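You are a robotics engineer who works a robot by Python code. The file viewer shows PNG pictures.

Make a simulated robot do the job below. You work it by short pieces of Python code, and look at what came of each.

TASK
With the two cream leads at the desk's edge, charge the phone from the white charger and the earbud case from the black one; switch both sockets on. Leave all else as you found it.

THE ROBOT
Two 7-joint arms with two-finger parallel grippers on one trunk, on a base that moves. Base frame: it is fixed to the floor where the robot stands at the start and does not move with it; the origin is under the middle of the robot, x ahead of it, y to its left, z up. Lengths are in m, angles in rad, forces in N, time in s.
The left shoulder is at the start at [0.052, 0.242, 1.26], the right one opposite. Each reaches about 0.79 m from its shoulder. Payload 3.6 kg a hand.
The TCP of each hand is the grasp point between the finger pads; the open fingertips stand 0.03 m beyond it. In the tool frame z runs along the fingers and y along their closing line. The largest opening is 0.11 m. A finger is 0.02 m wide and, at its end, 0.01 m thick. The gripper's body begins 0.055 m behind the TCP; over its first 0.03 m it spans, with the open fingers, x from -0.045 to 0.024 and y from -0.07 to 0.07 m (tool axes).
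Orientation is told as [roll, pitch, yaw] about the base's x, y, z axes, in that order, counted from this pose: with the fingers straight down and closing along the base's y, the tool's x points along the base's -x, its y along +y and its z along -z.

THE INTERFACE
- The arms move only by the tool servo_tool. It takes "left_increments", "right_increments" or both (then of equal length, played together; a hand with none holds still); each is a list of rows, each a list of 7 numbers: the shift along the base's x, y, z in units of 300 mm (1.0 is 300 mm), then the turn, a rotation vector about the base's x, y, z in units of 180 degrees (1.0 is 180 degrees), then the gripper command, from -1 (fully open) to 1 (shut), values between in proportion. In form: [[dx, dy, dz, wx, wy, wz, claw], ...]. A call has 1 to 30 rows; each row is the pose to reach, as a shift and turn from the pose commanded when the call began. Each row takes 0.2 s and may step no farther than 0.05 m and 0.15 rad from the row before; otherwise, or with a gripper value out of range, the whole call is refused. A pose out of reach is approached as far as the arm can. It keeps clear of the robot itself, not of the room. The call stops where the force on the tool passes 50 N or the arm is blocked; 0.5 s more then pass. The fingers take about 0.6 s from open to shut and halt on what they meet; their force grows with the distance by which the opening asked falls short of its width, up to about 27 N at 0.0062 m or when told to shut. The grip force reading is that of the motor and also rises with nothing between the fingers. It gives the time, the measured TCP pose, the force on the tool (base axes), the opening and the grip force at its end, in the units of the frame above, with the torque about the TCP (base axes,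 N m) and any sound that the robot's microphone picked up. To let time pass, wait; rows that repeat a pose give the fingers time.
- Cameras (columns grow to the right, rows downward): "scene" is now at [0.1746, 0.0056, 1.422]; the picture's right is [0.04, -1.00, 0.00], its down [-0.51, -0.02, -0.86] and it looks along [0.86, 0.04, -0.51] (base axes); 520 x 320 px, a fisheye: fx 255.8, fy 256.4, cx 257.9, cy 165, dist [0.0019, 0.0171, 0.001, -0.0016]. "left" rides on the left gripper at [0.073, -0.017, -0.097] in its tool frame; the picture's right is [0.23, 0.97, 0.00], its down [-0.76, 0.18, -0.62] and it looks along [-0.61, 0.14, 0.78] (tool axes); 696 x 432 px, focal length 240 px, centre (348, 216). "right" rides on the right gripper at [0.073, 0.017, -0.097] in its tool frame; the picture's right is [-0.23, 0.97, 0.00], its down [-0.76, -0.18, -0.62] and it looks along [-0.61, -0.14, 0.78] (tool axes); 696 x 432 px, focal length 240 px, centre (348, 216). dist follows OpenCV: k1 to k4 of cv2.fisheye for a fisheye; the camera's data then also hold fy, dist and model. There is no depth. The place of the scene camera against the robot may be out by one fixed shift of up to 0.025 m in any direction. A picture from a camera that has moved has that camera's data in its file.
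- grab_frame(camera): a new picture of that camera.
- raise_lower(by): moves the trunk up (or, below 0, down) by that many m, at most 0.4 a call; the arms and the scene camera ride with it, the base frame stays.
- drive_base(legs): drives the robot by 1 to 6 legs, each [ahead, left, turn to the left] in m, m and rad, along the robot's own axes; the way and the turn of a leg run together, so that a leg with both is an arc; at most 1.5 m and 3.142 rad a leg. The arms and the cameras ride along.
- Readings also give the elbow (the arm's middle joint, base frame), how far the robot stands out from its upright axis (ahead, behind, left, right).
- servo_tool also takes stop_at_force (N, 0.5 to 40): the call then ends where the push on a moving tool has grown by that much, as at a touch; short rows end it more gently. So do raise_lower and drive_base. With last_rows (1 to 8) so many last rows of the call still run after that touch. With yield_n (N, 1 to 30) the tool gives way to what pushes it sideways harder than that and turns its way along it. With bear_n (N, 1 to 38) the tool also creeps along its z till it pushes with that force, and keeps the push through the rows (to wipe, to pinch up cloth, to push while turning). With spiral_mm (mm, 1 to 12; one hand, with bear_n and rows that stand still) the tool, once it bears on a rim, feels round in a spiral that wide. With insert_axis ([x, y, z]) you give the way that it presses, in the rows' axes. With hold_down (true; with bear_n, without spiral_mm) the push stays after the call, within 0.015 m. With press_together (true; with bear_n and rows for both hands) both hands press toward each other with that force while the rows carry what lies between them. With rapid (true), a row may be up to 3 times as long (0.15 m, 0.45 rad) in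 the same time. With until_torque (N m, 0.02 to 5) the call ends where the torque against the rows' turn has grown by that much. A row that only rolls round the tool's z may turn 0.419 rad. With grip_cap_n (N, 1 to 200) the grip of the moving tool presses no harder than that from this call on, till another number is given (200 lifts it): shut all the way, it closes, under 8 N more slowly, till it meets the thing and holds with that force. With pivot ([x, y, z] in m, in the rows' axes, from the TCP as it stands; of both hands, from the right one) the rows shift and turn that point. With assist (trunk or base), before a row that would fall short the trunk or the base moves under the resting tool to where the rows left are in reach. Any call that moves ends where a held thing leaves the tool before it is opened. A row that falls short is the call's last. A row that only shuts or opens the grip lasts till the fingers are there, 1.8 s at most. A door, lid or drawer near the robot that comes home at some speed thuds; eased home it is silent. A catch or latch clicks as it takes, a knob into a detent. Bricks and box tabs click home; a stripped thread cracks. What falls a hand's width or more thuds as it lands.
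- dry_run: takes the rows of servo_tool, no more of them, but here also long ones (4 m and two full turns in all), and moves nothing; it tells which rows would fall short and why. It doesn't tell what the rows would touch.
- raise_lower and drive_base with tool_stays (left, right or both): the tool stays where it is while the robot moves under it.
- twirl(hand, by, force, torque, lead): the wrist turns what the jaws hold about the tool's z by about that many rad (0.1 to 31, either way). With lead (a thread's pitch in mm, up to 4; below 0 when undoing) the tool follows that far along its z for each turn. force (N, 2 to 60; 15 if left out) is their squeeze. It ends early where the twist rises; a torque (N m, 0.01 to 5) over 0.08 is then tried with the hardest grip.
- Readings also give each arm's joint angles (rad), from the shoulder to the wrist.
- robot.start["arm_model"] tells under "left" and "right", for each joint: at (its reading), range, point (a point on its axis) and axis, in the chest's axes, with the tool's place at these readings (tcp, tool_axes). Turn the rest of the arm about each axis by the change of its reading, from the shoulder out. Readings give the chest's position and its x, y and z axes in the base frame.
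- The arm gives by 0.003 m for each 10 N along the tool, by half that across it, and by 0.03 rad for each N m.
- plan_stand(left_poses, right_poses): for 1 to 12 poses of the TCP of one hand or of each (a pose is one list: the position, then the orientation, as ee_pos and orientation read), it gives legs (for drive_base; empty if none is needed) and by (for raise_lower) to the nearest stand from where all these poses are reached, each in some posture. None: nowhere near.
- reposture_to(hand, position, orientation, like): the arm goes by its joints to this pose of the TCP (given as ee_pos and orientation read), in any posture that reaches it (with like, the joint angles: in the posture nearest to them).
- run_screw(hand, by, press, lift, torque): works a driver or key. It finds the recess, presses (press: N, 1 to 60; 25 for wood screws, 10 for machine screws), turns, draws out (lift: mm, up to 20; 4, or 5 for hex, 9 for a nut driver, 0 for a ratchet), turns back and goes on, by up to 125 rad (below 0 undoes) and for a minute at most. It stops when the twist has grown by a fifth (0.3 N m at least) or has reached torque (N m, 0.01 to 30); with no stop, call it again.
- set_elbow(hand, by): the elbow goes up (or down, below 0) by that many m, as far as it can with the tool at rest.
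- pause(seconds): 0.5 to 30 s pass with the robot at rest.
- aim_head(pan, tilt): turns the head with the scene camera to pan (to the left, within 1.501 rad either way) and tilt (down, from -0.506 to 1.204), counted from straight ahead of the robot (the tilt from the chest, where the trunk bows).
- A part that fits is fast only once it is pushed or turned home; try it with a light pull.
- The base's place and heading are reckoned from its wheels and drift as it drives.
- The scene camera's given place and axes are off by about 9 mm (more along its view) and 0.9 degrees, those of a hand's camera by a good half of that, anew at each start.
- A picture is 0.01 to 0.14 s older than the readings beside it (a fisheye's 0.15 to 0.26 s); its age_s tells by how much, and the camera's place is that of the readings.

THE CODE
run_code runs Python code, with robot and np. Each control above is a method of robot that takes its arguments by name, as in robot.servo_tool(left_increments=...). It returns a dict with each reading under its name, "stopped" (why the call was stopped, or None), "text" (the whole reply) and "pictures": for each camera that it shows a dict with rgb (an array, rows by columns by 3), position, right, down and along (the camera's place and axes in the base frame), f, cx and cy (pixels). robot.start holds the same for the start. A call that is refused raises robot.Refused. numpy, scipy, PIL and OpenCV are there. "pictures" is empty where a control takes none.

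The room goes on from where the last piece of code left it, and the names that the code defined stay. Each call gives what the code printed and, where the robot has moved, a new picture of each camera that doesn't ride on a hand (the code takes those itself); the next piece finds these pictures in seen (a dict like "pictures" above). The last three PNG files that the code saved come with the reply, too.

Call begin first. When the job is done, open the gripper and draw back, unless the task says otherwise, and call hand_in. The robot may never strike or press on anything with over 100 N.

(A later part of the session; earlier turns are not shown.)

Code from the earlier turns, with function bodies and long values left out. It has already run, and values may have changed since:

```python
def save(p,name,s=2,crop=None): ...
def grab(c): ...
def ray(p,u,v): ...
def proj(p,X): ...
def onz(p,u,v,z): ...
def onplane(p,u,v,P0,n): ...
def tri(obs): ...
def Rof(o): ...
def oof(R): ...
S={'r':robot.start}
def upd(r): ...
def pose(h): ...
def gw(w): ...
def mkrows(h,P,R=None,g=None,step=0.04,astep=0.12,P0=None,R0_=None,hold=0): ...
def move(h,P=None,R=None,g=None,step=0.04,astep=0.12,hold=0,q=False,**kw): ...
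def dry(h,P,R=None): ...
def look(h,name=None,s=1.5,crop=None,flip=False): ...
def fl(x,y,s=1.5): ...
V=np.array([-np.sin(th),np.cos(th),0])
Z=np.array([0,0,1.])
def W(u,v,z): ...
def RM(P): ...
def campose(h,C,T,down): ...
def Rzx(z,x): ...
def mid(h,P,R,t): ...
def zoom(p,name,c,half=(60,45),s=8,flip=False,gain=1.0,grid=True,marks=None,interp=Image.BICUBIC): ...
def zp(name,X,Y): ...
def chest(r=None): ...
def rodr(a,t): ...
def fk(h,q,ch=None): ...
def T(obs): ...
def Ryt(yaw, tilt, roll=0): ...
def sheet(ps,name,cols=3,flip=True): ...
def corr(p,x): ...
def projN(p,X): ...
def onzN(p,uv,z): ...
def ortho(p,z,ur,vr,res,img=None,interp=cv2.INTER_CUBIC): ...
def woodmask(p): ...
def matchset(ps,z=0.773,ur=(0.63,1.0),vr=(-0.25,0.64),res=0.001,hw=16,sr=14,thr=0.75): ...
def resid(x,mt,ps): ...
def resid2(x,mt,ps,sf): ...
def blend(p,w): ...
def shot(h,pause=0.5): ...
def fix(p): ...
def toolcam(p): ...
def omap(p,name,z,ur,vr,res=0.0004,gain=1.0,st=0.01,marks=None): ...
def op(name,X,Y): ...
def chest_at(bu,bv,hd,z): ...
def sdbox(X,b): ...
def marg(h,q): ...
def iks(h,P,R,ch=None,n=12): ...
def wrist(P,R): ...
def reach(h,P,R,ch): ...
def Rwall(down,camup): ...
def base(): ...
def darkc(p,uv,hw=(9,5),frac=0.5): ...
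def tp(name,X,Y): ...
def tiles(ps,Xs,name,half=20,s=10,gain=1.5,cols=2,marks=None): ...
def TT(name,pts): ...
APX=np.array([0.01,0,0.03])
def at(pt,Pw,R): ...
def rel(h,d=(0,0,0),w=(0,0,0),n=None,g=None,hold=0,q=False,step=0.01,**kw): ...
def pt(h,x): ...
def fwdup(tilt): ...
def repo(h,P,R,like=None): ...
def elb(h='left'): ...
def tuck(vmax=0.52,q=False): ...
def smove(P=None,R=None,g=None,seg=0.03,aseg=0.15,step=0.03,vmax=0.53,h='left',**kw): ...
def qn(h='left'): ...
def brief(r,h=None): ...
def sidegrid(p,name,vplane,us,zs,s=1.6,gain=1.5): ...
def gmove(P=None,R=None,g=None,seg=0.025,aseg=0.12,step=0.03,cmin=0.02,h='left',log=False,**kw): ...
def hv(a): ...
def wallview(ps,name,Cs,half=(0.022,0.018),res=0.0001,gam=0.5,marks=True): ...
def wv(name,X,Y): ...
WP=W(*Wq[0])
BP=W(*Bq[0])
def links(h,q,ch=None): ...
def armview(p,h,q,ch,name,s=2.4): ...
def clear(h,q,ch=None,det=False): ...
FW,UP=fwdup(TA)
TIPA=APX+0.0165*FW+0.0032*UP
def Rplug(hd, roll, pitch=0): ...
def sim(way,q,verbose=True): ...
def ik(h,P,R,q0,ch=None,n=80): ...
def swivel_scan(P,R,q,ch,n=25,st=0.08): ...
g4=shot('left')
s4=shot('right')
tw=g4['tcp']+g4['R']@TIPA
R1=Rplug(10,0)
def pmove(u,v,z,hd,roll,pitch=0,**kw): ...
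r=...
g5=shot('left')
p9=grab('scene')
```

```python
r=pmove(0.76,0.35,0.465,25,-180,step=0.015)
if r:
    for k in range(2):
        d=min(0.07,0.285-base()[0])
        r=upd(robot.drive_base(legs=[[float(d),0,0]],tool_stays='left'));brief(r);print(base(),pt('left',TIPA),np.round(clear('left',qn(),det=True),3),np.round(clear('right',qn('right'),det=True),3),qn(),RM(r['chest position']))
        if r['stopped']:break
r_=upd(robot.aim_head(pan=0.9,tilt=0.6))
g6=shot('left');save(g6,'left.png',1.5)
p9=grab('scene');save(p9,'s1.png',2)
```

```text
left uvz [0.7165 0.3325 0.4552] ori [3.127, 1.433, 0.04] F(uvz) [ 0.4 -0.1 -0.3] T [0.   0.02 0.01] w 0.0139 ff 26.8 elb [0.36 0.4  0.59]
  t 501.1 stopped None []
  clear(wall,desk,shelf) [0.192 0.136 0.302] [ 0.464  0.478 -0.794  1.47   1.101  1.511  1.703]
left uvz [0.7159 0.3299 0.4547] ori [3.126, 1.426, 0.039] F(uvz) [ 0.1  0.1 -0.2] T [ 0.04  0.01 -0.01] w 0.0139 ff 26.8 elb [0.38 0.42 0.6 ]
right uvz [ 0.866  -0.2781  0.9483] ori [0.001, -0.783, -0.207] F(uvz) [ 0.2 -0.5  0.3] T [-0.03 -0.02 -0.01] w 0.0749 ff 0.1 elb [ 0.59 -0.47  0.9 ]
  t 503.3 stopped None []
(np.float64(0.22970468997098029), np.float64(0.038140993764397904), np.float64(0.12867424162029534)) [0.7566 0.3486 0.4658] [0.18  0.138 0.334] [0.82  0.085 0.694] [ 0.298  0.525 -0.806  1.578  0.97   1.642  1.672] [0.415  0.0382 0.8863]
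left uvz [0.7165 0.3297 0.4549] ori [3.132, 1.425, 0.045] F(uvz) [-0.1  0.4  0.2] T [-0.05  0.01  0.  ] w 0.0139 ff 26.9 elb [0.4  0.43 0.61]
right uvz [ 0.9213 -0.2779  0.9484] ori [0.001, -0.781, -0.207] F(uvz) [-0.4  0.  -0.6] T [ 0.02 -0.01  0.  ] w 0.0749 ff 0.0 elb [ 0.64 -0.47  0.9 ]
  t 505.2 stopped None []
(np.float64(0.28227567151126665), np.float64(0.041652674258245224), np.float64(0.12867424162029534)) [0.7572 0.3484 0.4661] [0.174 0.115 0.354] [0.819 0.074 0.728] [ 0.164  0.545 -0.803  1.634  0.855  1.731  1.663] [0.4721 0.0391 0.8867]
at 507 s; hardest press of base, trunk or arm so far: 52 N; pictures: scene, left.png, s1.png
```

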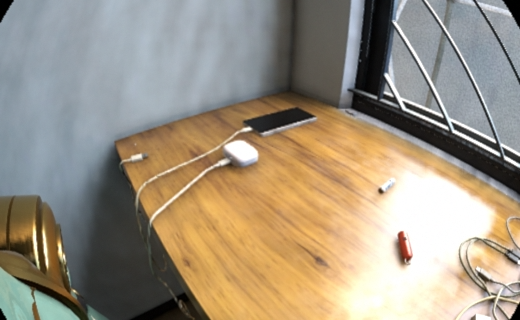

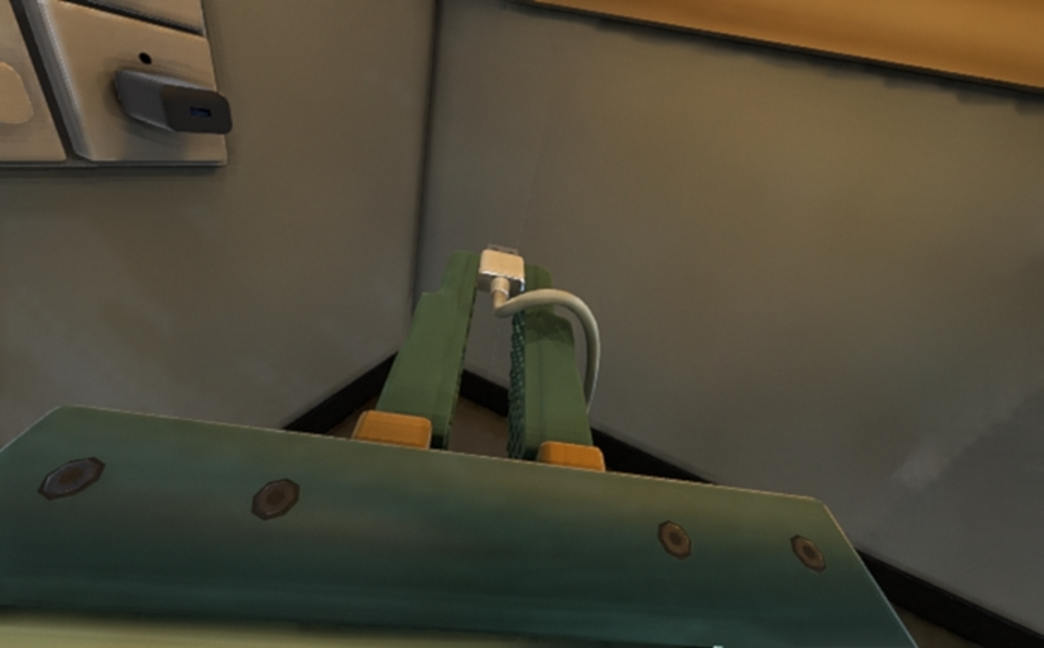

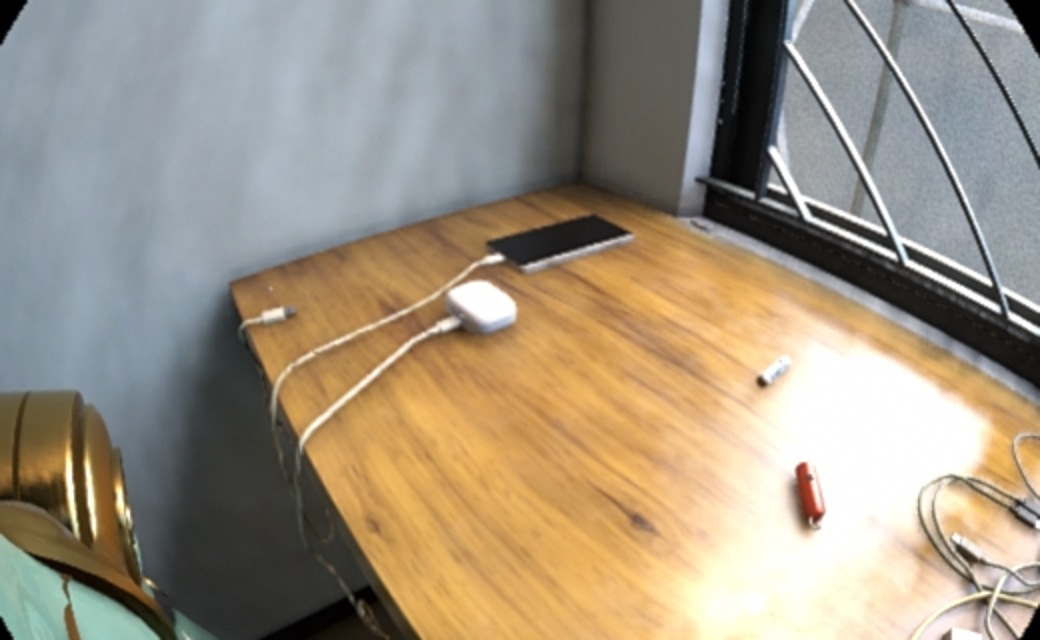

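```python
def lowelbow(by=-0.015):
    r=upd(robot.set_elbow(hand='left',by=by));print('  elbow',np.round(elb(),3),np.round(clear('left',qn(),det=True),3),qn(),r['stopped'],[l for l in r['text'].split('\n') if 'reach' in l or 'leant' in l])
lowelbow(-0.02)
r=pmove(0.81,0.43,0.465,48,-180,step=0.015)
g7=shot('left')
if r: r=pmove(0.812,0.50,0.467,70,-180,step=0.015)
g8=shot('left');p10=grab('scene')
sheet([g7,g8],'sheet.png',2,False);save(p10,'s1.png',2)
```

```text
elbow [0.4   0.425 0.61 ] [0.174 0.115 0.354] [ 0.164  0.545 -0.803  1.634  0.855  1.731  1.663] None []
left uvz [0.7796 0.3967 0.4543] ori [3.121, 1.433, 0.44] F(uvz) [-0.7  0.6 -0.1] T [-0.03  0.01  0.03] w 0.0139 ff 26.7 elb [0.45 0.38 0.59]
  t 511.7 stopped None []
  clear(wall,desk,shelf) [0.218 0.103 0.397] [ 0.323  0.387 -0.59   1.499  1.021  1.801  1.497]
left uvz [0.7963 0.4567 0.4563] ori [-3.138, 1.432, 0.852] F(uvz) [ 0.  -0.1  0.5] T [ 0.02 -0.02  0.  ] w 0.0139 ff 26.6 elb [0.49 0.35 0.57]
  t 516.7 stopped None []
  clear(wall,desk,shelf) [0.254 0.087 0.432] [ 0.463  0.264 -0.38   1.325  1.03   1.939  1.354]
at 518 s; hardest press of base, trunk or arm so far: 52 N; pictures: scene, sheet.png, s1.png
```

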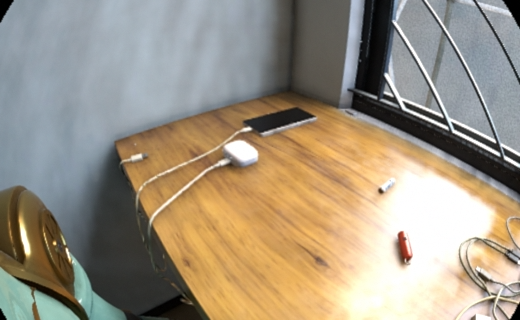

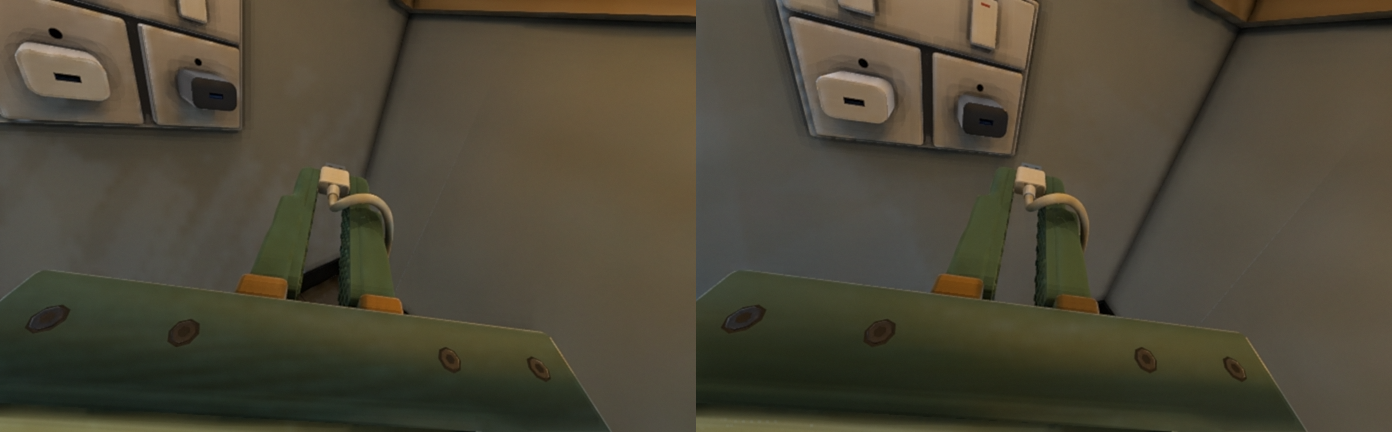

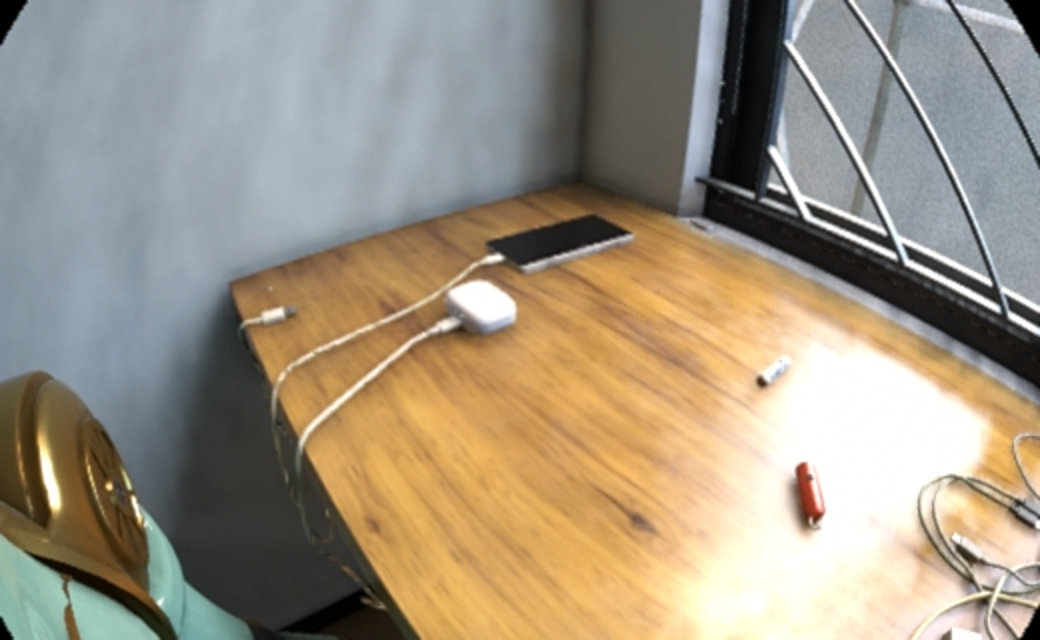

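```python
r=pmove(0.802,0.555,0.468,90,-180,step=0.015)
g9=shot('left');p10=grab('scene')
wallview([g7,g7,g8,g8,g9,g9],'z1.png',[WP,BP]*3,gam=0.7)
zoom(g9,'z2.png',(335,160),(45,45),11,False,1.8,marks=[proj(toolcam(g9),TIPA+0.00225*(-UP)+y*np.array([0,0.006,0])) for y in (-1,1)]+[proj(toolcam(g9),TIPA-l*FW+0.0037*(-UP)+y*np.array([0,0.0075,0])) for y in (-1,1) for l in (0.0115,0.0319)])
```

```text
left uvz [0.8024 0.5097 0.4533] ori [3.138, 1.427, 1.185] F(uvz) [-0.1  0.4  0.6] T [-0.04  0.01 -0.02] w 0.0139 ff 26.8 elb [0.55 0.34 0.58]
  t 520.7 stopped None []
  clear(wall,desk,shelf) [0.234 0.032 0.455] [ 0.663  0.19  -0.204  1.04   0.99   2.093  1.285]
at 522 s; hardest press of base, trunk or arm so far: 52 N; pictures: scene, z1.png, z2.png
```

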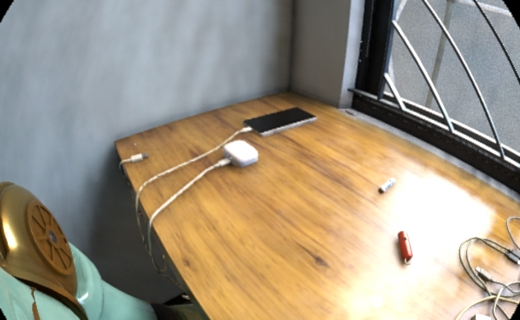

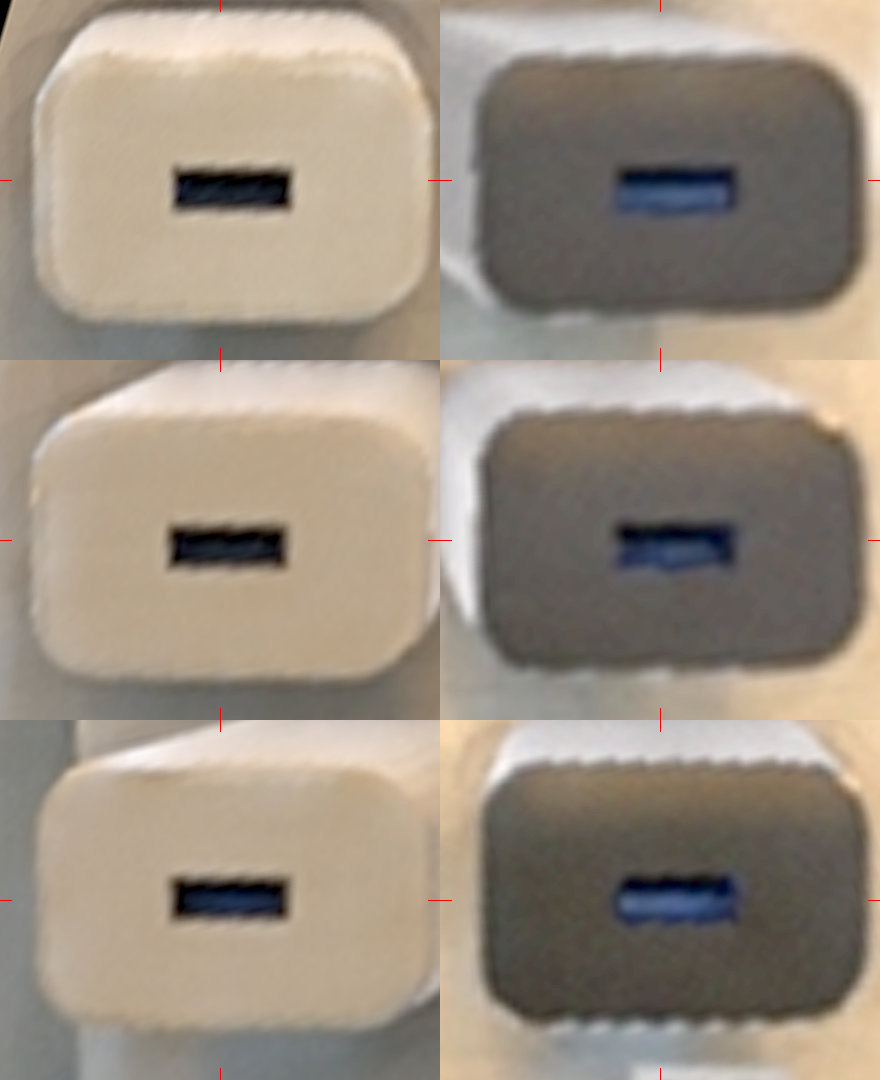

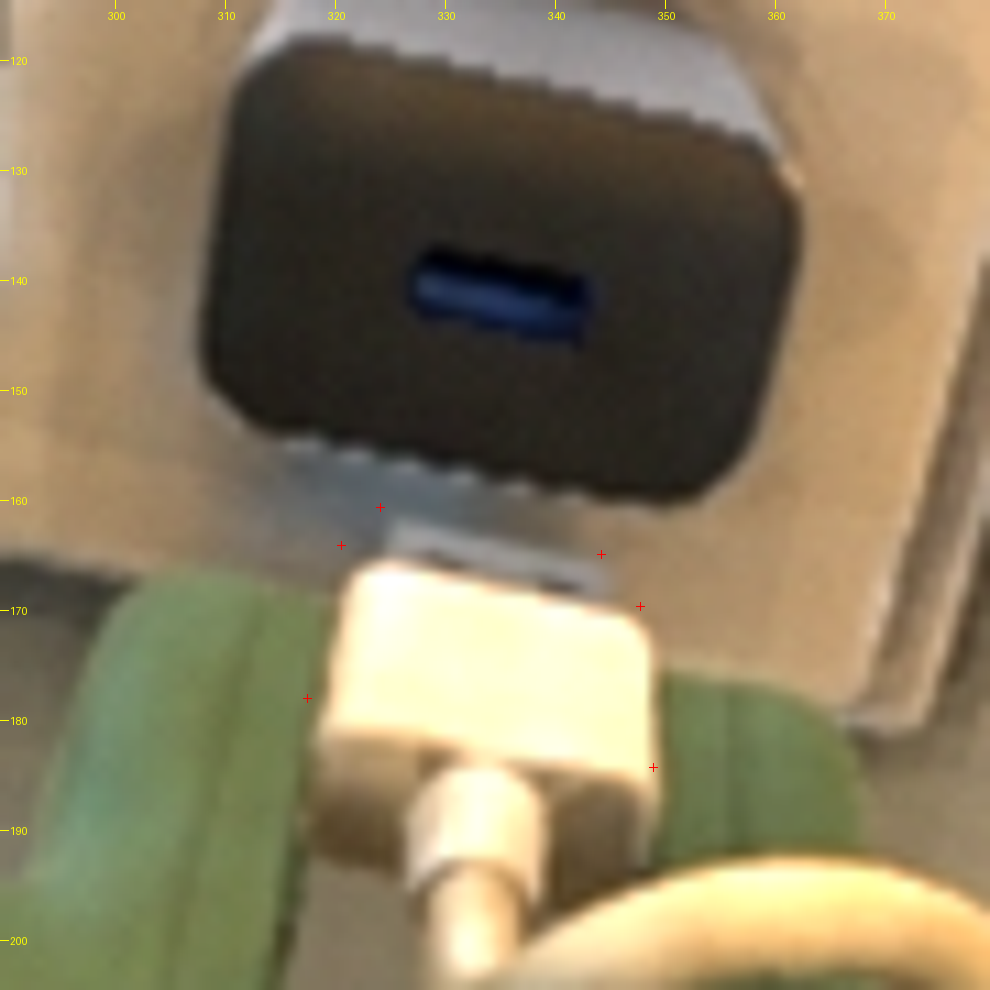

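```python
Bq=T([wv('z1.png',675,190),wv('z1.png',675,547),wv('z1.png',677,899)]);Wq=T([wv('z1.png',232,188),wv('z1.png',228,547),wv('z1.png',230,899)])
print(Bq,Wq)
BP=W(*Bq[0]);WP=W(*Wq[0])
TIPA=APX+0.0165*FW+0.0040*UP+np.array([0,0.0003,0])
r=pmove(Bq[0][0],Bq[0][1]-0.02,Bq[0][2],90,-180,step=0.008,hold=1)
r=pmove(Bq[0][0],Bq[0][1]-0.006,Bq[0][2],90,-180,step=0.004,hold=1)
g10=shot('left');tw=g10['tcp']+g10['R']@TIPA;print(RM(tw),pt('left',TIPA))
tc=toolcam(g10)
def ghost(tc,dl): return [proj(tc,TIPA+dl*FW+z*UP+y*np.array([0,0.006,0])) for y in (-1,1) for z in (-0.00225,0.00225)]
zoom(g10,'z2.png',(335,163),(30,30),16,False,2.2,marks=ghost(tc,0)[::2]+ghost(tc,0.006)[::2])
```

```text
(array([0.8026, 0.6   , 0.4684]), [array([-0.2, -0.5]), array([ 0.1, -0.2]), array([-0. ,  0.8])]) (array([0.7082, 0.5978, 0.4687]), [array([-0.5, -0.6]), array([ 0.3, -0.3]), array([-0.1,  0.9])])
left uvz [0.8027 0.5342 0.4583] ori [3.11, 1.433, 1.162] F(uvz) [-0.4 -0.6 -0.9] T [0.02 0.03 0.01] w 0.0139 ff 27.2 elb [0.55 0.35 0.58]
  t 523.3 stopped None []
  clear(wall,desk,shelf) [0.209 0.029 0.455] [ 0.667  0.236 -0.19   1.045  1.054  2.047  1.309]
left uvz [0.8035 0.5481 0.4593] ori [3.14, 1.437, 1.199] F(uvz) [-0.5 -0.1  0.1] T [-0.03 -0.01  0.02] w 0.0139 ff 26.8 elb [0.55 0.35 0.58]
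  t 524.8 stopped None []
  clear(wall,desk,shelf) [0.195 0.027 0.455] [ 0.672  0.26  -0.182  1.038  1.091  2.019  1.325]
[0.803  0.5936 0.4694] [0.804  0.5929 0.4693]
at 525 s; hardest press of base, trunk or arm so far: 52 N; pictures: scene, z2.png
```

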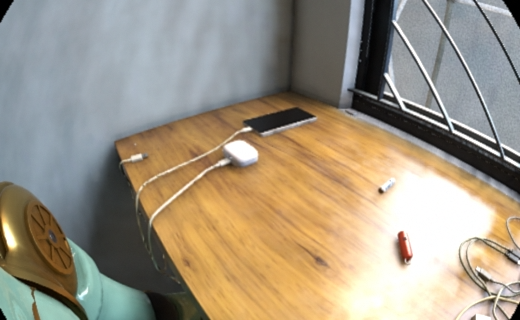

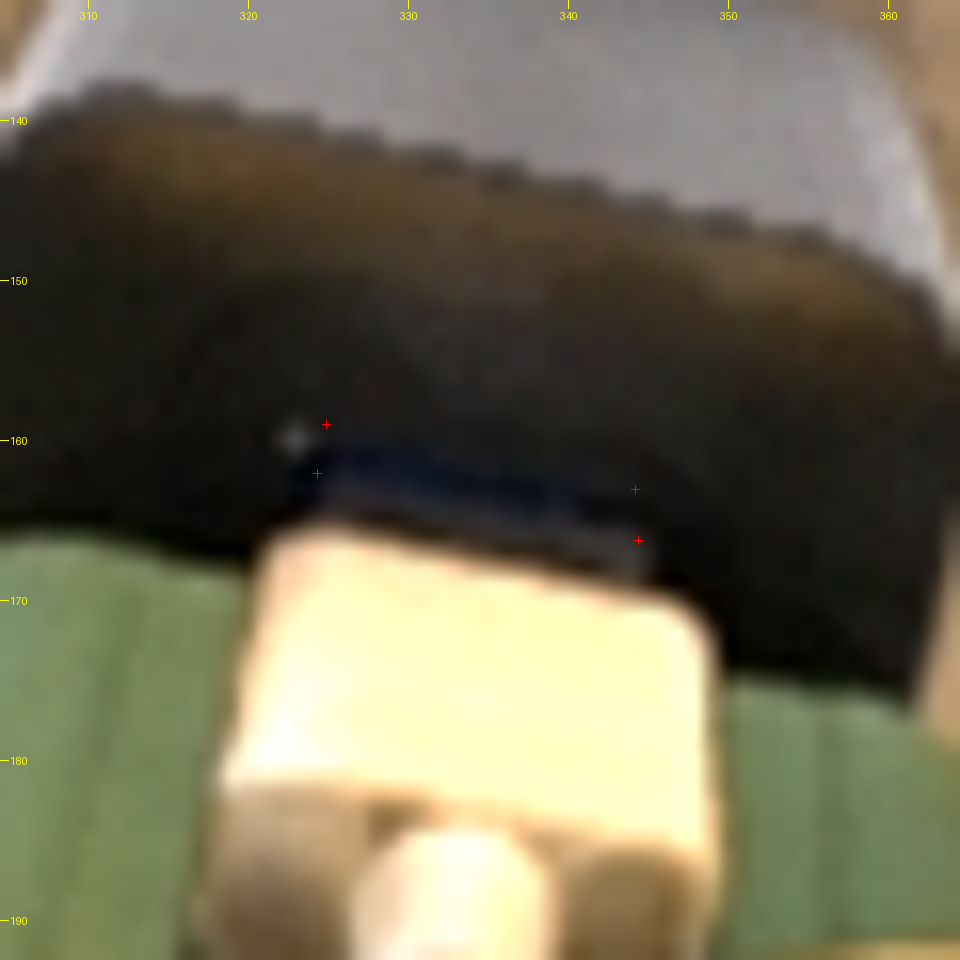

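```python
r=rel('left',W(-0.0013,0.002,0),hold=1)
r=rel('left',V*0.012,n=24,stop_at_force=4);print(pt('left',TIPA))
g11=shot('left')
zoom(g11,'z1.png',(335,163),(30,30),12,False,2.2)
print(np.round(clear('left',qn(),det=True),3))
```

```text
left uvz [0.8032 0.5508 0.4599] ori [-3.137, 1.435, 1.2] F(uvz) [-0.4  0.1  0.5] T [-0.01 -0.04  0.  ] w 0.0139 ff 26.9 elb [0.55 0.36 0.58]
  t 525.9 stopped None []
left uvz [0.8025 0.5518 0.4598] ori [3.142, 1.435, 1.198] F(uvz) [ 0.3 -1.2  0.6] T [ 0.06 -0.03 -0.03] w 0.0139 ff 27.0 elb [0.55 0.36 0.58]
  t 527.7 stopped stopped in row 6 (left hand): the force on the tool changed by as much as was asked; the commanded pose now lies on the row's line, as far along as the tool got []
[0.8027 0.5967 0.4697]
[0.192 0.028 0.455]
at 528 s; hardest press of base, trunk or arm so far: 52 N; pictures: scene, z1.png
```

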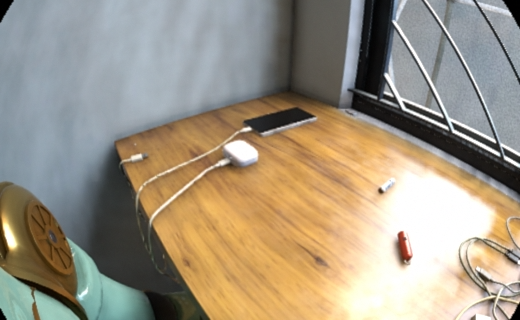

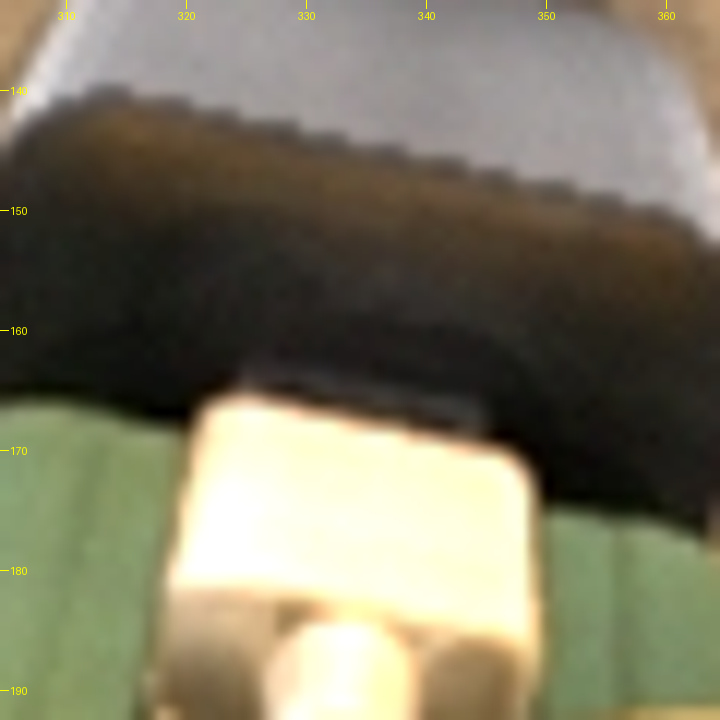

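```python
r=rel('left',n=10,bear_n=18,spiral_mm=2.5,insert_axis=[float(x) for x in V]);print(pt('left',TIPA))
g12=shot('left');brief(S['r'],'left');print(np.round(clear('left',qn(),det=True),3))
zoom(g12,'z1.png',(335,163),(40,40),11,False,2.0)
```

```text
left uvz [0.8028 0.5632 0.4586] ori [-3.126, 1.418, 1.221] F(uvz) [-0.1 -2.   1.5] T [0.05 0.01 0.03] w 0.0139 ff 27.3 elb [0.56 0.36 0.58]
  t 531.7 stopped stopped in row 10 (left hand): it sank and bears again, or is held from two sides; the commanded pose is now the measured one ['the left tool went since the first touch: [0.0033, 0.0078, -0.0012]', 'heard: snap']
[0.8027 0.6079 0.4693]
left uvz [0.8027 0.5632 0.4589] ori [-3.122, 1.423, 1.226] F(uvz) [ 0.8 -1.7 -0.3] T [-0.    0.03 -0.03] w 0.0139 ff 26.5 elb [0.56 0.36 0.59]
  t 532.2 stopped None []
[0.181 0.023 0.455]
at 532 s; hardest press of base, trunk or arm so far: 52 N; pictures: scene, z1.png
```

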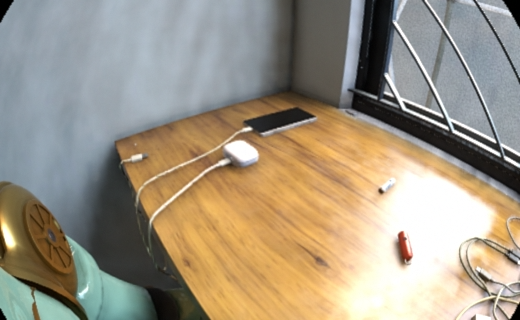

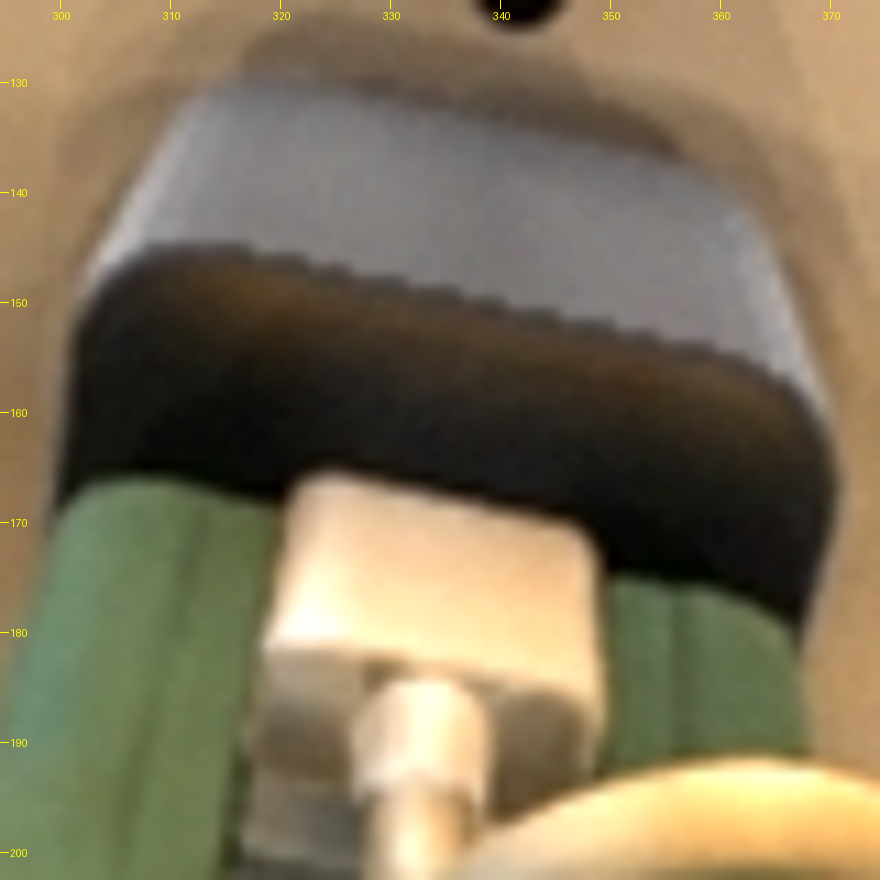

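```python
for k in range(6):
    r=rel('left',-V*0.0008,hold=3,q=True);F=RM(r['left_wrist_force']);print(k,np.round(F,1),pt('left',TIPA),[l for l in r['text'].split('\n') if 'heard' in l])
    if F[1]>2.0:break
r=rel('left',V*0.0014,hold=2,q=True)
r=rel('left',g=gw(0.018),hold=2,q=True)
r=rel('left',g=gw(0.023),hold=2)
r=rel('left',-V*0.03-0.003*Z,step=0.004,stop_at_force=4)
g13=shot('left')
r=rel('left',-V*0.035-0.004*Z,step=0.004,stop_at_force=4)
g14=shot('left');print(np.round(clear('left',qn(),det=True),3))
sheet([g13,g14],'sheet.png',2,False)
```

```text
0 [-1.2 -0.4 -0.4] [0.8026 0.6079 0.4694] []
1 [-0.8 -0.9 -0.3] [0.8026 0.6079 0.4694] []
2 [ 2.1  4.7 -0.6] [0.8027 0.6084 0.4691] []
left uvz [0.8012 0.5624 0.4589] ori [-3.115, 1.422, 1.229] F(uvz) [0.1 0.1 0.4] T [ 0.02  0.04 -0.02] w 0.0232 ff 0.1 elb [0.56 0.36 0.59]
  t 537.6 stopped None []
left uvz [0.8025 0.5328 0.4559] ori [-3.115, 1.422, 1.231] F(uvz) [ 0.3  0.  -0.6] T [-0.    0.01  0.01] w 0.0232 ff 0.0 elb [0.56 0.35 0.58]
  t 539.8 stopped None []
left uvz [0.8015 0.4977 0.4525] ori [-3.117, 1.423, 1.228] F(uvz) [-0.1 -0.5  0. ] T [0.02 0.01 0.01] w 0.0232 ff 0.1 elb [0.56 0.32 0.57]
  t 542.8 stopped None []
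[0.246 0.03  0.455]
at 543 s; hardest press of base, trunk or arm so far: 52 N; pictures: scene, sheet.png
```

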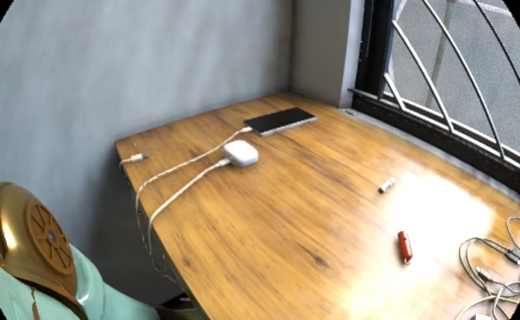

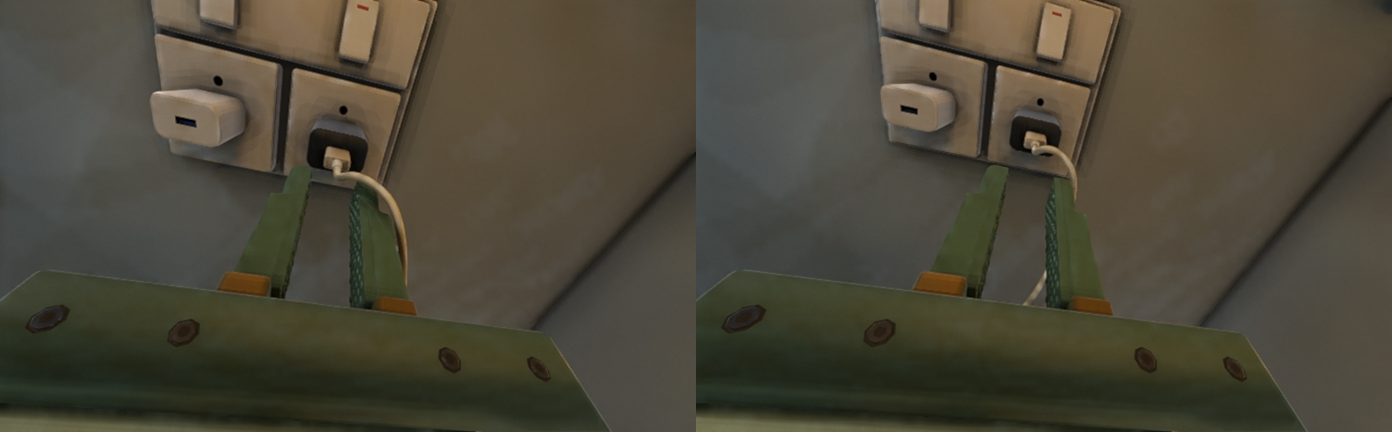

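```python
r=pmove(0.812,0.48,0.467,70,-180,step=0.015)
if r: r=pmove(0.80,0.41,0.465,48,-180,step=0.015)
g15=shot('left')
if r: r=pmove(0.76,0.34,0.465,25,-180,step=0.015)
if r:
    r=upd(robot.drive_base(legs=[[-0.07,0,0]],tool_stays='left'));brief(r,'left')
    r=upd(robot.drive_base(legs=[[-0.08,0,0]]));brief(r,'left');print(base())
    r=pmove(0.60,0.30,0.47,35,-180,step=0.015)
g16=shot('left');save(g16,'left.png',1.5)
r_=upd(robot.aim_head(pan=0.7,tilt=0.8))
p9=grab('scene');save(p9,'s1.png',2)
```

```text
left uvz [0.7979 0.4403 0.4579] ori [3.104, 1.433, 0.808] F(uvz) [ 1.3  0.4 -0.9] T [ 0.02 -0.    0.01] w 0.0232 ff 0.0 elb [0.49 0.34 0.57]
  t 545.8 stopped None []
  clear(wall,desk,shelf) [0.271 0.089 0.433] [ 0.461  0.209 -0.361  1.326  0.981  1.932  1.344]
left uvz [0.7699 0.3758 0.4553] ori [3.128, 1.426, 0.453] F(uvz) [-0.2 -0.4  0.9] T [-0.01  0.02  0.04] w 0.0232 ff 0.2 elb [0.44 0.37 0.58]
  t 549.0 stopped None []
  clear(wall,desk,shelf) [0.233 0.105 0.391] [ 0.297  0.337 -0.585  1.508  0.953  1.819  1.471]
left uvz [0.7174 0.3234 0.4545] ori [3.117, 1.432, 0.043] F(uvz) [-0.5  0.4  0.3] T [-0.01  0.01 -0.02] w 0.0232 ff 0.1 elb [0.4  0.41 0.61]
  t 552.8 stopped None []
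  clear(wall,desk,shelf) [0.183 0.115 0.351] [ 0.155  0.511 -0.785  1.635  0.848  1.714  1.651]
left uvz [0.7201 0.323  0.4562] ori [3.117, 1.431, 0.041] F(uvz) [-0.1  0.1  0.6] T [ 0.   -0.01  0.01] w 0.0232 ff 0.1 elb [0.38 0.4  0.59]
  t 554.9 stopped None []
left uvz [0.6381 0.3213 0.4545] ori [3.116, 1.431, 0.041] F(uvz) [-1.  -0.8  0.1] T [-0.01  0.02  0.  ] w 0.0232 ff 0.1 elb [0.29 0.41 0.59]
  t 556.1 stopped None []
(np.float64(0.13235574883995535), np.float64(0.03698182998466489), np.float64(0.0140826825941306))
left uvz [0.5627 0.2751 0.4608] ori [-3.117, 1.432, 0.263] F(uvz) [-0.3  0.7 -0.4] T [-0.01  0.01 -0.03] w 0.0232 ff 0.0 elb [0.24 0.34 0.59]
  t 559.1 stopped None []
  clear(wall,desk,shelf) [0.252 0.193 0.209] [ 0.145  0.276 -0.728  1.599  0.738  1.796  1.473]
at 561 s; hardest press of base, trunk or arm so far: 52 N; pictures: scene, left.png, s1.png
```

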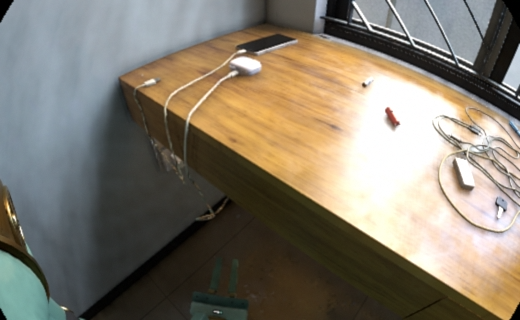

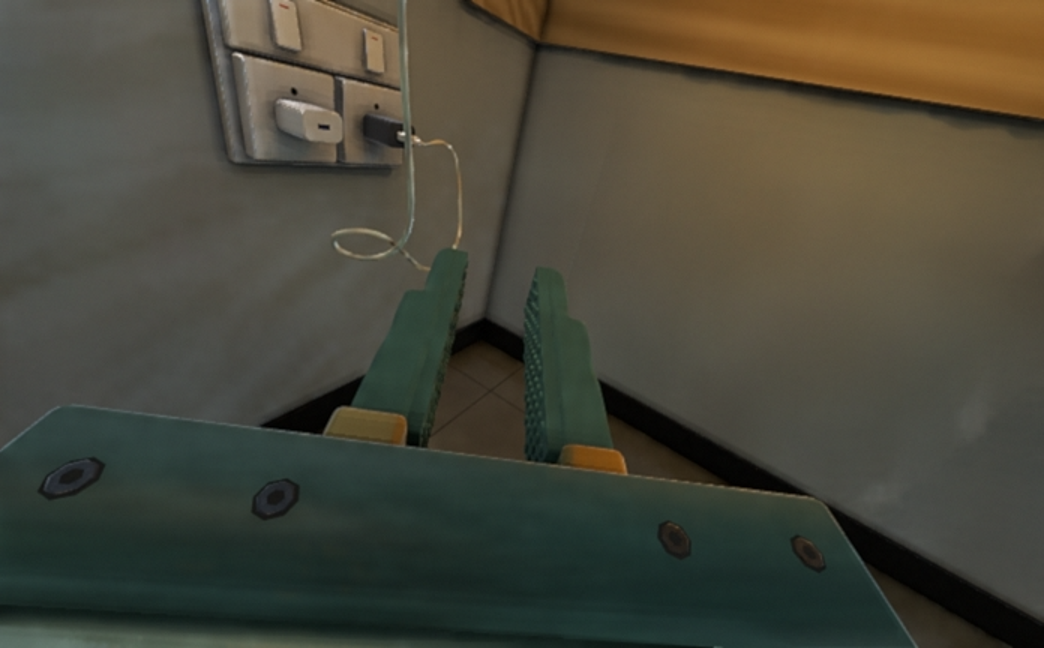

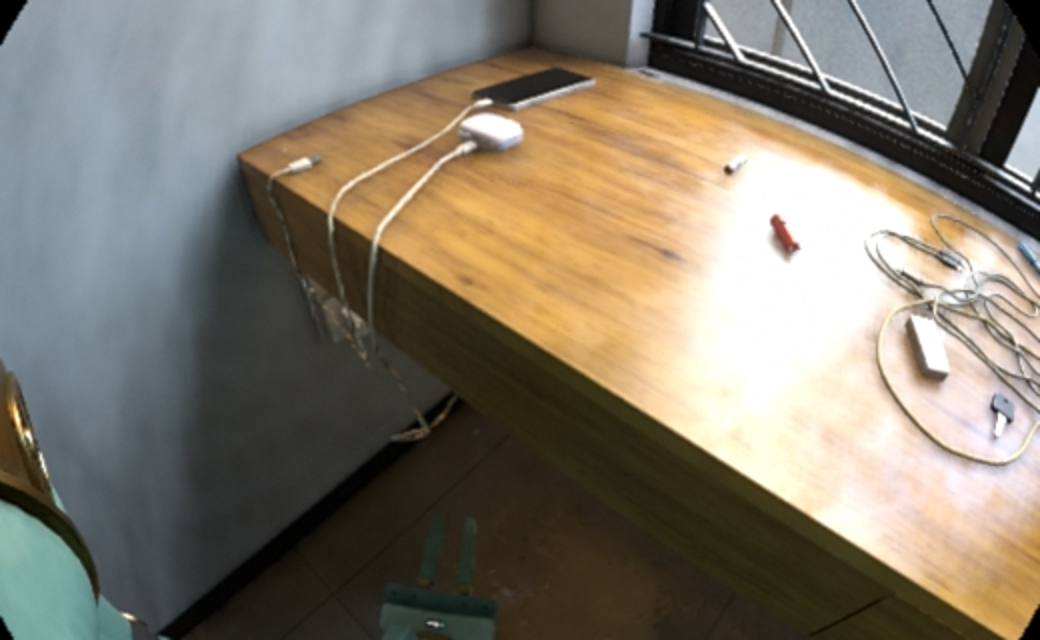

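```python
TIPA=APX+0.0165*FW+0.0036*UP
b=base()
for bv in (0.037,0.10):
  ch=chest_at(b[0],bv,0,1.136);R=Rplug(-8,0);P=at(TIPA,W(0.675,0.555,0.763),R)
  for q0 in ([0.2,0.4,0.3,1.6,-1.0,-0.4,1.0],[0.2,0.4,0.3,1.6,1.0,-0.4,-1.0],[0.2,0.4,0.3,1.6,-2,0.5,2.0]):
    q=ik('left',P,R,q0,ch);print('start',bv,q)
    if q is None: continue
    way=[(0.675,0.555,0.763,-8,0,b[0],bv,1.136),(0.585,0.54,0.79,0,0,b[0],bv,1.136),(0.57,0.39,0.79,15,0,b[0],bv,1.136),(0.57,0.39,0.54,15,0,b[0],bv,0.8864),(0.57,0.39,0.49,30,180,b[0],bv,0.8864),(0.64,0.445,0.47,48,180,b[0],bv,0.8864),(0.64,0.445,0.47,48,180,0.21,bv,0.8864),(0.70,0.50,0.469,80,180,0.21,bv,0.8864),(0.708,0.61,0.469,90,180,0.21,bv,0.8864)]
    sim(way,q)
```

```text
start 0.037 [-0.0525  0.749   0.1485  1.343  -0.5463  0.5078  1.003 ]
   [ 0.675   0.555   0.763  -8.      0.      0.1328  0.037   1.136 ] [-0.05  0.75  0.15  1.34 -0.55  0.51  1.  ] elb [0.19 0.49 0.91] [0.023 0.068 0.124] 1.1
   [0.585  0.54   0.79   0.     0.     0.1328 0.037  1.136 ] [-0.46  0.59  0.41  1.78 -0.49  0.27  1.04] elb [0.09 0.46 0.92] [0.025 0.073 0.038] 0.7
   [ 0.57    0.39    0.79   15.      0.      0.1328  0.037   1.136 ] [-0.43  0.02  0.17  2.16 -0.68 -0.2   0.9 ] elb [0.06 0.29 0.86] [0.08  0.165 0.007] 0.35
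   [ 0.57    0.39    0.54   15.      0.      0.1328  0.037   0.8864] [-0.43 -0.23  0.33  2.28 -0.79  0.23  0.79] elb [0.1  0.22 0.68] [0.266 0.165 0.075] 0.17
  FAIL at [  0.57     0.39     0.4975  27.75   153.       0.1328   0.037    0.8864] [-0.1971 -0.3914  0.2997  1.8499 -0.0972  0.7664 -2.8649]
start 0.037 [ 0.03    0.521   0.4196  1.3427  2.272  -0.7118 -1.4466]
   [ 0.675   0.555   0.763  -8.      0.      0.1328  0.037   1.136 ] [ 0.03  0.52  0.42  1.34  2.27 -0.71 -1.45] elb [0.2  0.44 0.87] [0.023 0.068 0.128] 0.59
   [0.585  0.54   0.79   0.     0.     0.1328 0.037  1.136 ] [-0.35  0.41  0.54  1.78  2.16 -0.45 -1.38] elb [0.1  0.42 0.88] [0.025 0.073 0.029] 0.6
   [ 0.57    0.39    0.79   15.      0.      0.1328  0.037   1.136 ] [-0.45  0.32 -0.02  2.16  1.83  0.53 -1.8 ] elb [0.06 0.38 0.88] [0.08  0.165 0.008] 0.35
   [ 0.57    0.39    0.54   15.      0.      0.1328  0.037   0.8864] [-0.53  0.3   0.03  2.28  1.18  0.57 -1.17] elb [0.09 0.37 0.71] [0.234 0.164 0.005] 0.23
  FAIL at [  0.57     0.39     0.4975  27.75   153.       0.1328   0.037    0.8864] [-0.2077 -0.3573  0.2669  1.85   -0.0255  0.7722 -2.9269]
start 0.037 [ 0.0594  0.4676  0.4851  1.343  -1.3698  0.7793  1.3562]
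   [ 0.675   0.555   0.763  -8.      0.      0.1328  0.037   1.136 ] [ 0.06  0.47  0.49  1.34 -1.37  0.78  1.36] elb [0.21 0.43 0.86] [0.023 0.068 0.134] 0.87
   [0.585  0.54   0.79   0.     0.     0.1328 0.037  1.136 ] [-0.28  0.32  0.62  1.78 -1.42  0.58  1.6 ] elb [0.11 0.39 0.86] [0.025 0.073 0.039] 0.72
   [ 0.57    0.39    0.79   15.      0.      0.1328  0.037   1.136 ] [-0.35 -0.27  0.37  2.16 -2.27  0.27  2.09] elb [0.09 0.2  0.86] [0.08  0.165 0.033] 0.13
   [ 0.57    0.39    0.54   15.      0.      0.1328  0.037   0.8864] [-0.51  0.11  0.13  2.28 -1.99 -0.34  2.4 ] elb [0.08 0.32 0.7 ] [0.266 0.164 0.062] 0.14
   [  0.57     0.39     0.49    30.     180.       0.1328   0.037    0.8864] [-0.17 -0.36  0.32  1.77 -2.85 -0.84  0.12] elb [0.16 0.18 0.64] [0.273 0.17  0.081] 0.01
   [  0.64     0.445    0.47    48.     180.       0.1328   0.037    0.8864] [ 0.2  -0.39  0.44  1.56 -2.53 -0.84 -0.31] elb [0.26 0.17 0.59] [0.298 0.156 0.235] 0.01
   [  0.64     0.445    0.47    48.     180.       0.21     0.037    0.8864] [-0.01 -0.39  0.4   1.66 -2.5  -0.92 -0.18] elb [0.28 0.17 0.61] [0.298 0.156 0.294] 0.01
   [  0.7      0.5      0.469   80.     180.       0.21     0.037    0.8864] [ 0.51 -0.39  0.55  1.34 -1.98 -1.3  -0.61] elb [0.43 0.17 0.58] [0.286 0.11  0.322] 0.01
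   [  0.708    0.61     0.469   90.     180.       0.21     0.037    0.8864] [ 0.73 -0.17  0.72  1.1  -1.88 -1.31 -0.65] elb [0.49 0.24 0.58] [0.179 0.082 0.385] 0.02
start 0.1 [-0.1095  0.6801  0.11    1.5466 -0.5122  0.3074  1.0171]
   [ 0.675   0.555   0.763  -8.      0.      0.1328  0.1     1.136 ] [-0.11  0.68  0.11  1.55 -0.51  0.31  1.02] elb [0.17 0.54 0.89] [0.023 0.068 0.105] 0.97
   [0.585  0.54   0.79   0.     0.     0.1328 0.1    1.136 ] [-0.47  0.5   0.32  1.94 -0.49  0.11  1.02] elb [0.08 0.5  0.9 ] [0.025 0.073 0.024] 0.57
   [ 0.57    0.39    0.79   15.      0.      0.1328  0.1     1.136 ] [-0.43 -0.19  0.07  2.18 -0.82 -0.16  0.8 ] elb [0.06 0.29 0.87] [ 0.08   0.165 -0.003] 0.21
   [ 0.57    0.39    0.54   15.      0.      0.1328  0.1     0.8864] [-0.48 -0.39  0.18  2.3  -0.75  0.29  0.52] elb [0.1  0.23 0.7 ] [0.266 0.164 0.078] 0.01
  FAIL at [  0.57     0.39     0.5025  26.25   135.       0.1328   0.1      0.8864] [-0.2786 -0.3914  0.0615  1.8749  0.0872  0.8393 -2.885 ]
start 0.1 [-0.046   0.4464  0.3416  1.5461  2.1112 -0.5293 -1.4006]
   [ 0.675   0.555   0.763  -8.      0.      0.1328  0.1     1.136 ] [-0.05  0.45  0.34  1.55  2.11 -0.53 -1.4 ] elb [0.18 0.49 0.86] [0.023 0.068 0.105] 0.75
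   [0.585  0.54   0.79   0.     0.     0.1328 0.1    1.136 ] [-0.41  0.36  0.41  1.94  1.97 -0.26 -1.34] elb [0.08 0.46 0.88] [0.025 0.073 0.015] 0.57
   [ 0.57    0.39    0.79   15.      0.      0.1328  0.1     1.136 ] [-0.42  0.21 -0.17  2.18  1.7   0.61 -1.9 ] elb [0.07 0.4  0.87] [0.08  0.165 0.002] 0.33
   [ 0.57    0.39    0.54   15.      0.      0.1328  0.1     0.8864] [-0.48  0.26 -0.19  2.3   1.14  0.69 -1.39] elb [0.09 0.42 0.69] [ 0.195  0.164 -0.001] 0.22
  FAIL at [  0.57     0.39     0.5025  26.25   135.       0.1328   0.1      0.8864] [-0.2792 -0.3818  0.0544  1.8748  0.1024  0.8426 -2.899 ]
start 0.1 [-0.013   0.3705  0.4186  1.5464 -1.4633  0.6263  1.5067]
   [ 0.675   0.555   0.763  -8.      0.      0.1328  0.1     1.136 ] [-0.01  0.37  0.42  1.55 -1.46  0.63  1.51] elb [0.19 0.47 0.85] [0.023 0.068 0.112] 0.77
   [0.585  0.54   0.79   0.     0.     0.1328 0.1    1.136 ] [-0.34  0.23  0.5   1.94 -1.56  0.44  1.74] elb [0.09 0.43 0.86] [0.025 0.073 0.018] 0.57
   [ 0.57    0.39    0.79   15.      0.      0.1328  0.1     1.136 ] [-0.4  -0.39  0.21  2.18 -2.3   0.16  2.01] elb [0.08 0.23 0.88] [0.08  0.165 0.009] 0.01
   [ 0.57    0.39    0.54   15.      0.      0.1328  0.1     0.8864] [-0.51 -0.03 -0.03  2.3  -2.12 -0.36  2.32] elb [0.08 0.33 0.7 ] [0.266 0.165 0.047] 0.02
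   [  0.57     0.39     0.49    30.     180.       0.1328   0.1      0.8864] [-0.22 -0.39  0.15  1.75 -2.73 -0.95 -0.05] elb [0.16 0.23 0.65] [0.273 0.17  0.063] 0.01
   [  0.64     0.445    0.47    48.     180.       0.1328   0.1      0.8864] [ 0.14 -0.39  0.22  1.54 -2.32 -1.03 -0.44] elb [0.25 0.23 0.6 ] [0.274 0.156 0.187] 0.01
   [  0.64     0.445    0.47    48.     180.       0.21     0.1      0.8864] [-0.07 -0.39  0.18  1.63 -2.33 -1.11 -0.31] elb [0.27 0.23 0.62] [0.274 0.156 0.251] 0.01
   [  0.7      0.5      0.469   80.     180.       0.21     0.1      0.8864] [ 0.45 -0.39  0.32  1.31 -1.8  -1.55 -0.59] elb [0.42 0.23 0.58] [0.274 0.113 0.274] 0.01
   [  0.708    0.61     0.469   90.     180.       0.21     0.1      0.8864] [ 0.65 -0.22  0.5   1.16 -1.68 -1.52 -0.64] elb [0.47 0.29 0.57] [0.179 0.096 0.371] 0.02
at 561 s; hardest press of base, trunk or arm so far: 52 N; pictures: none, as the robot has not moved
```

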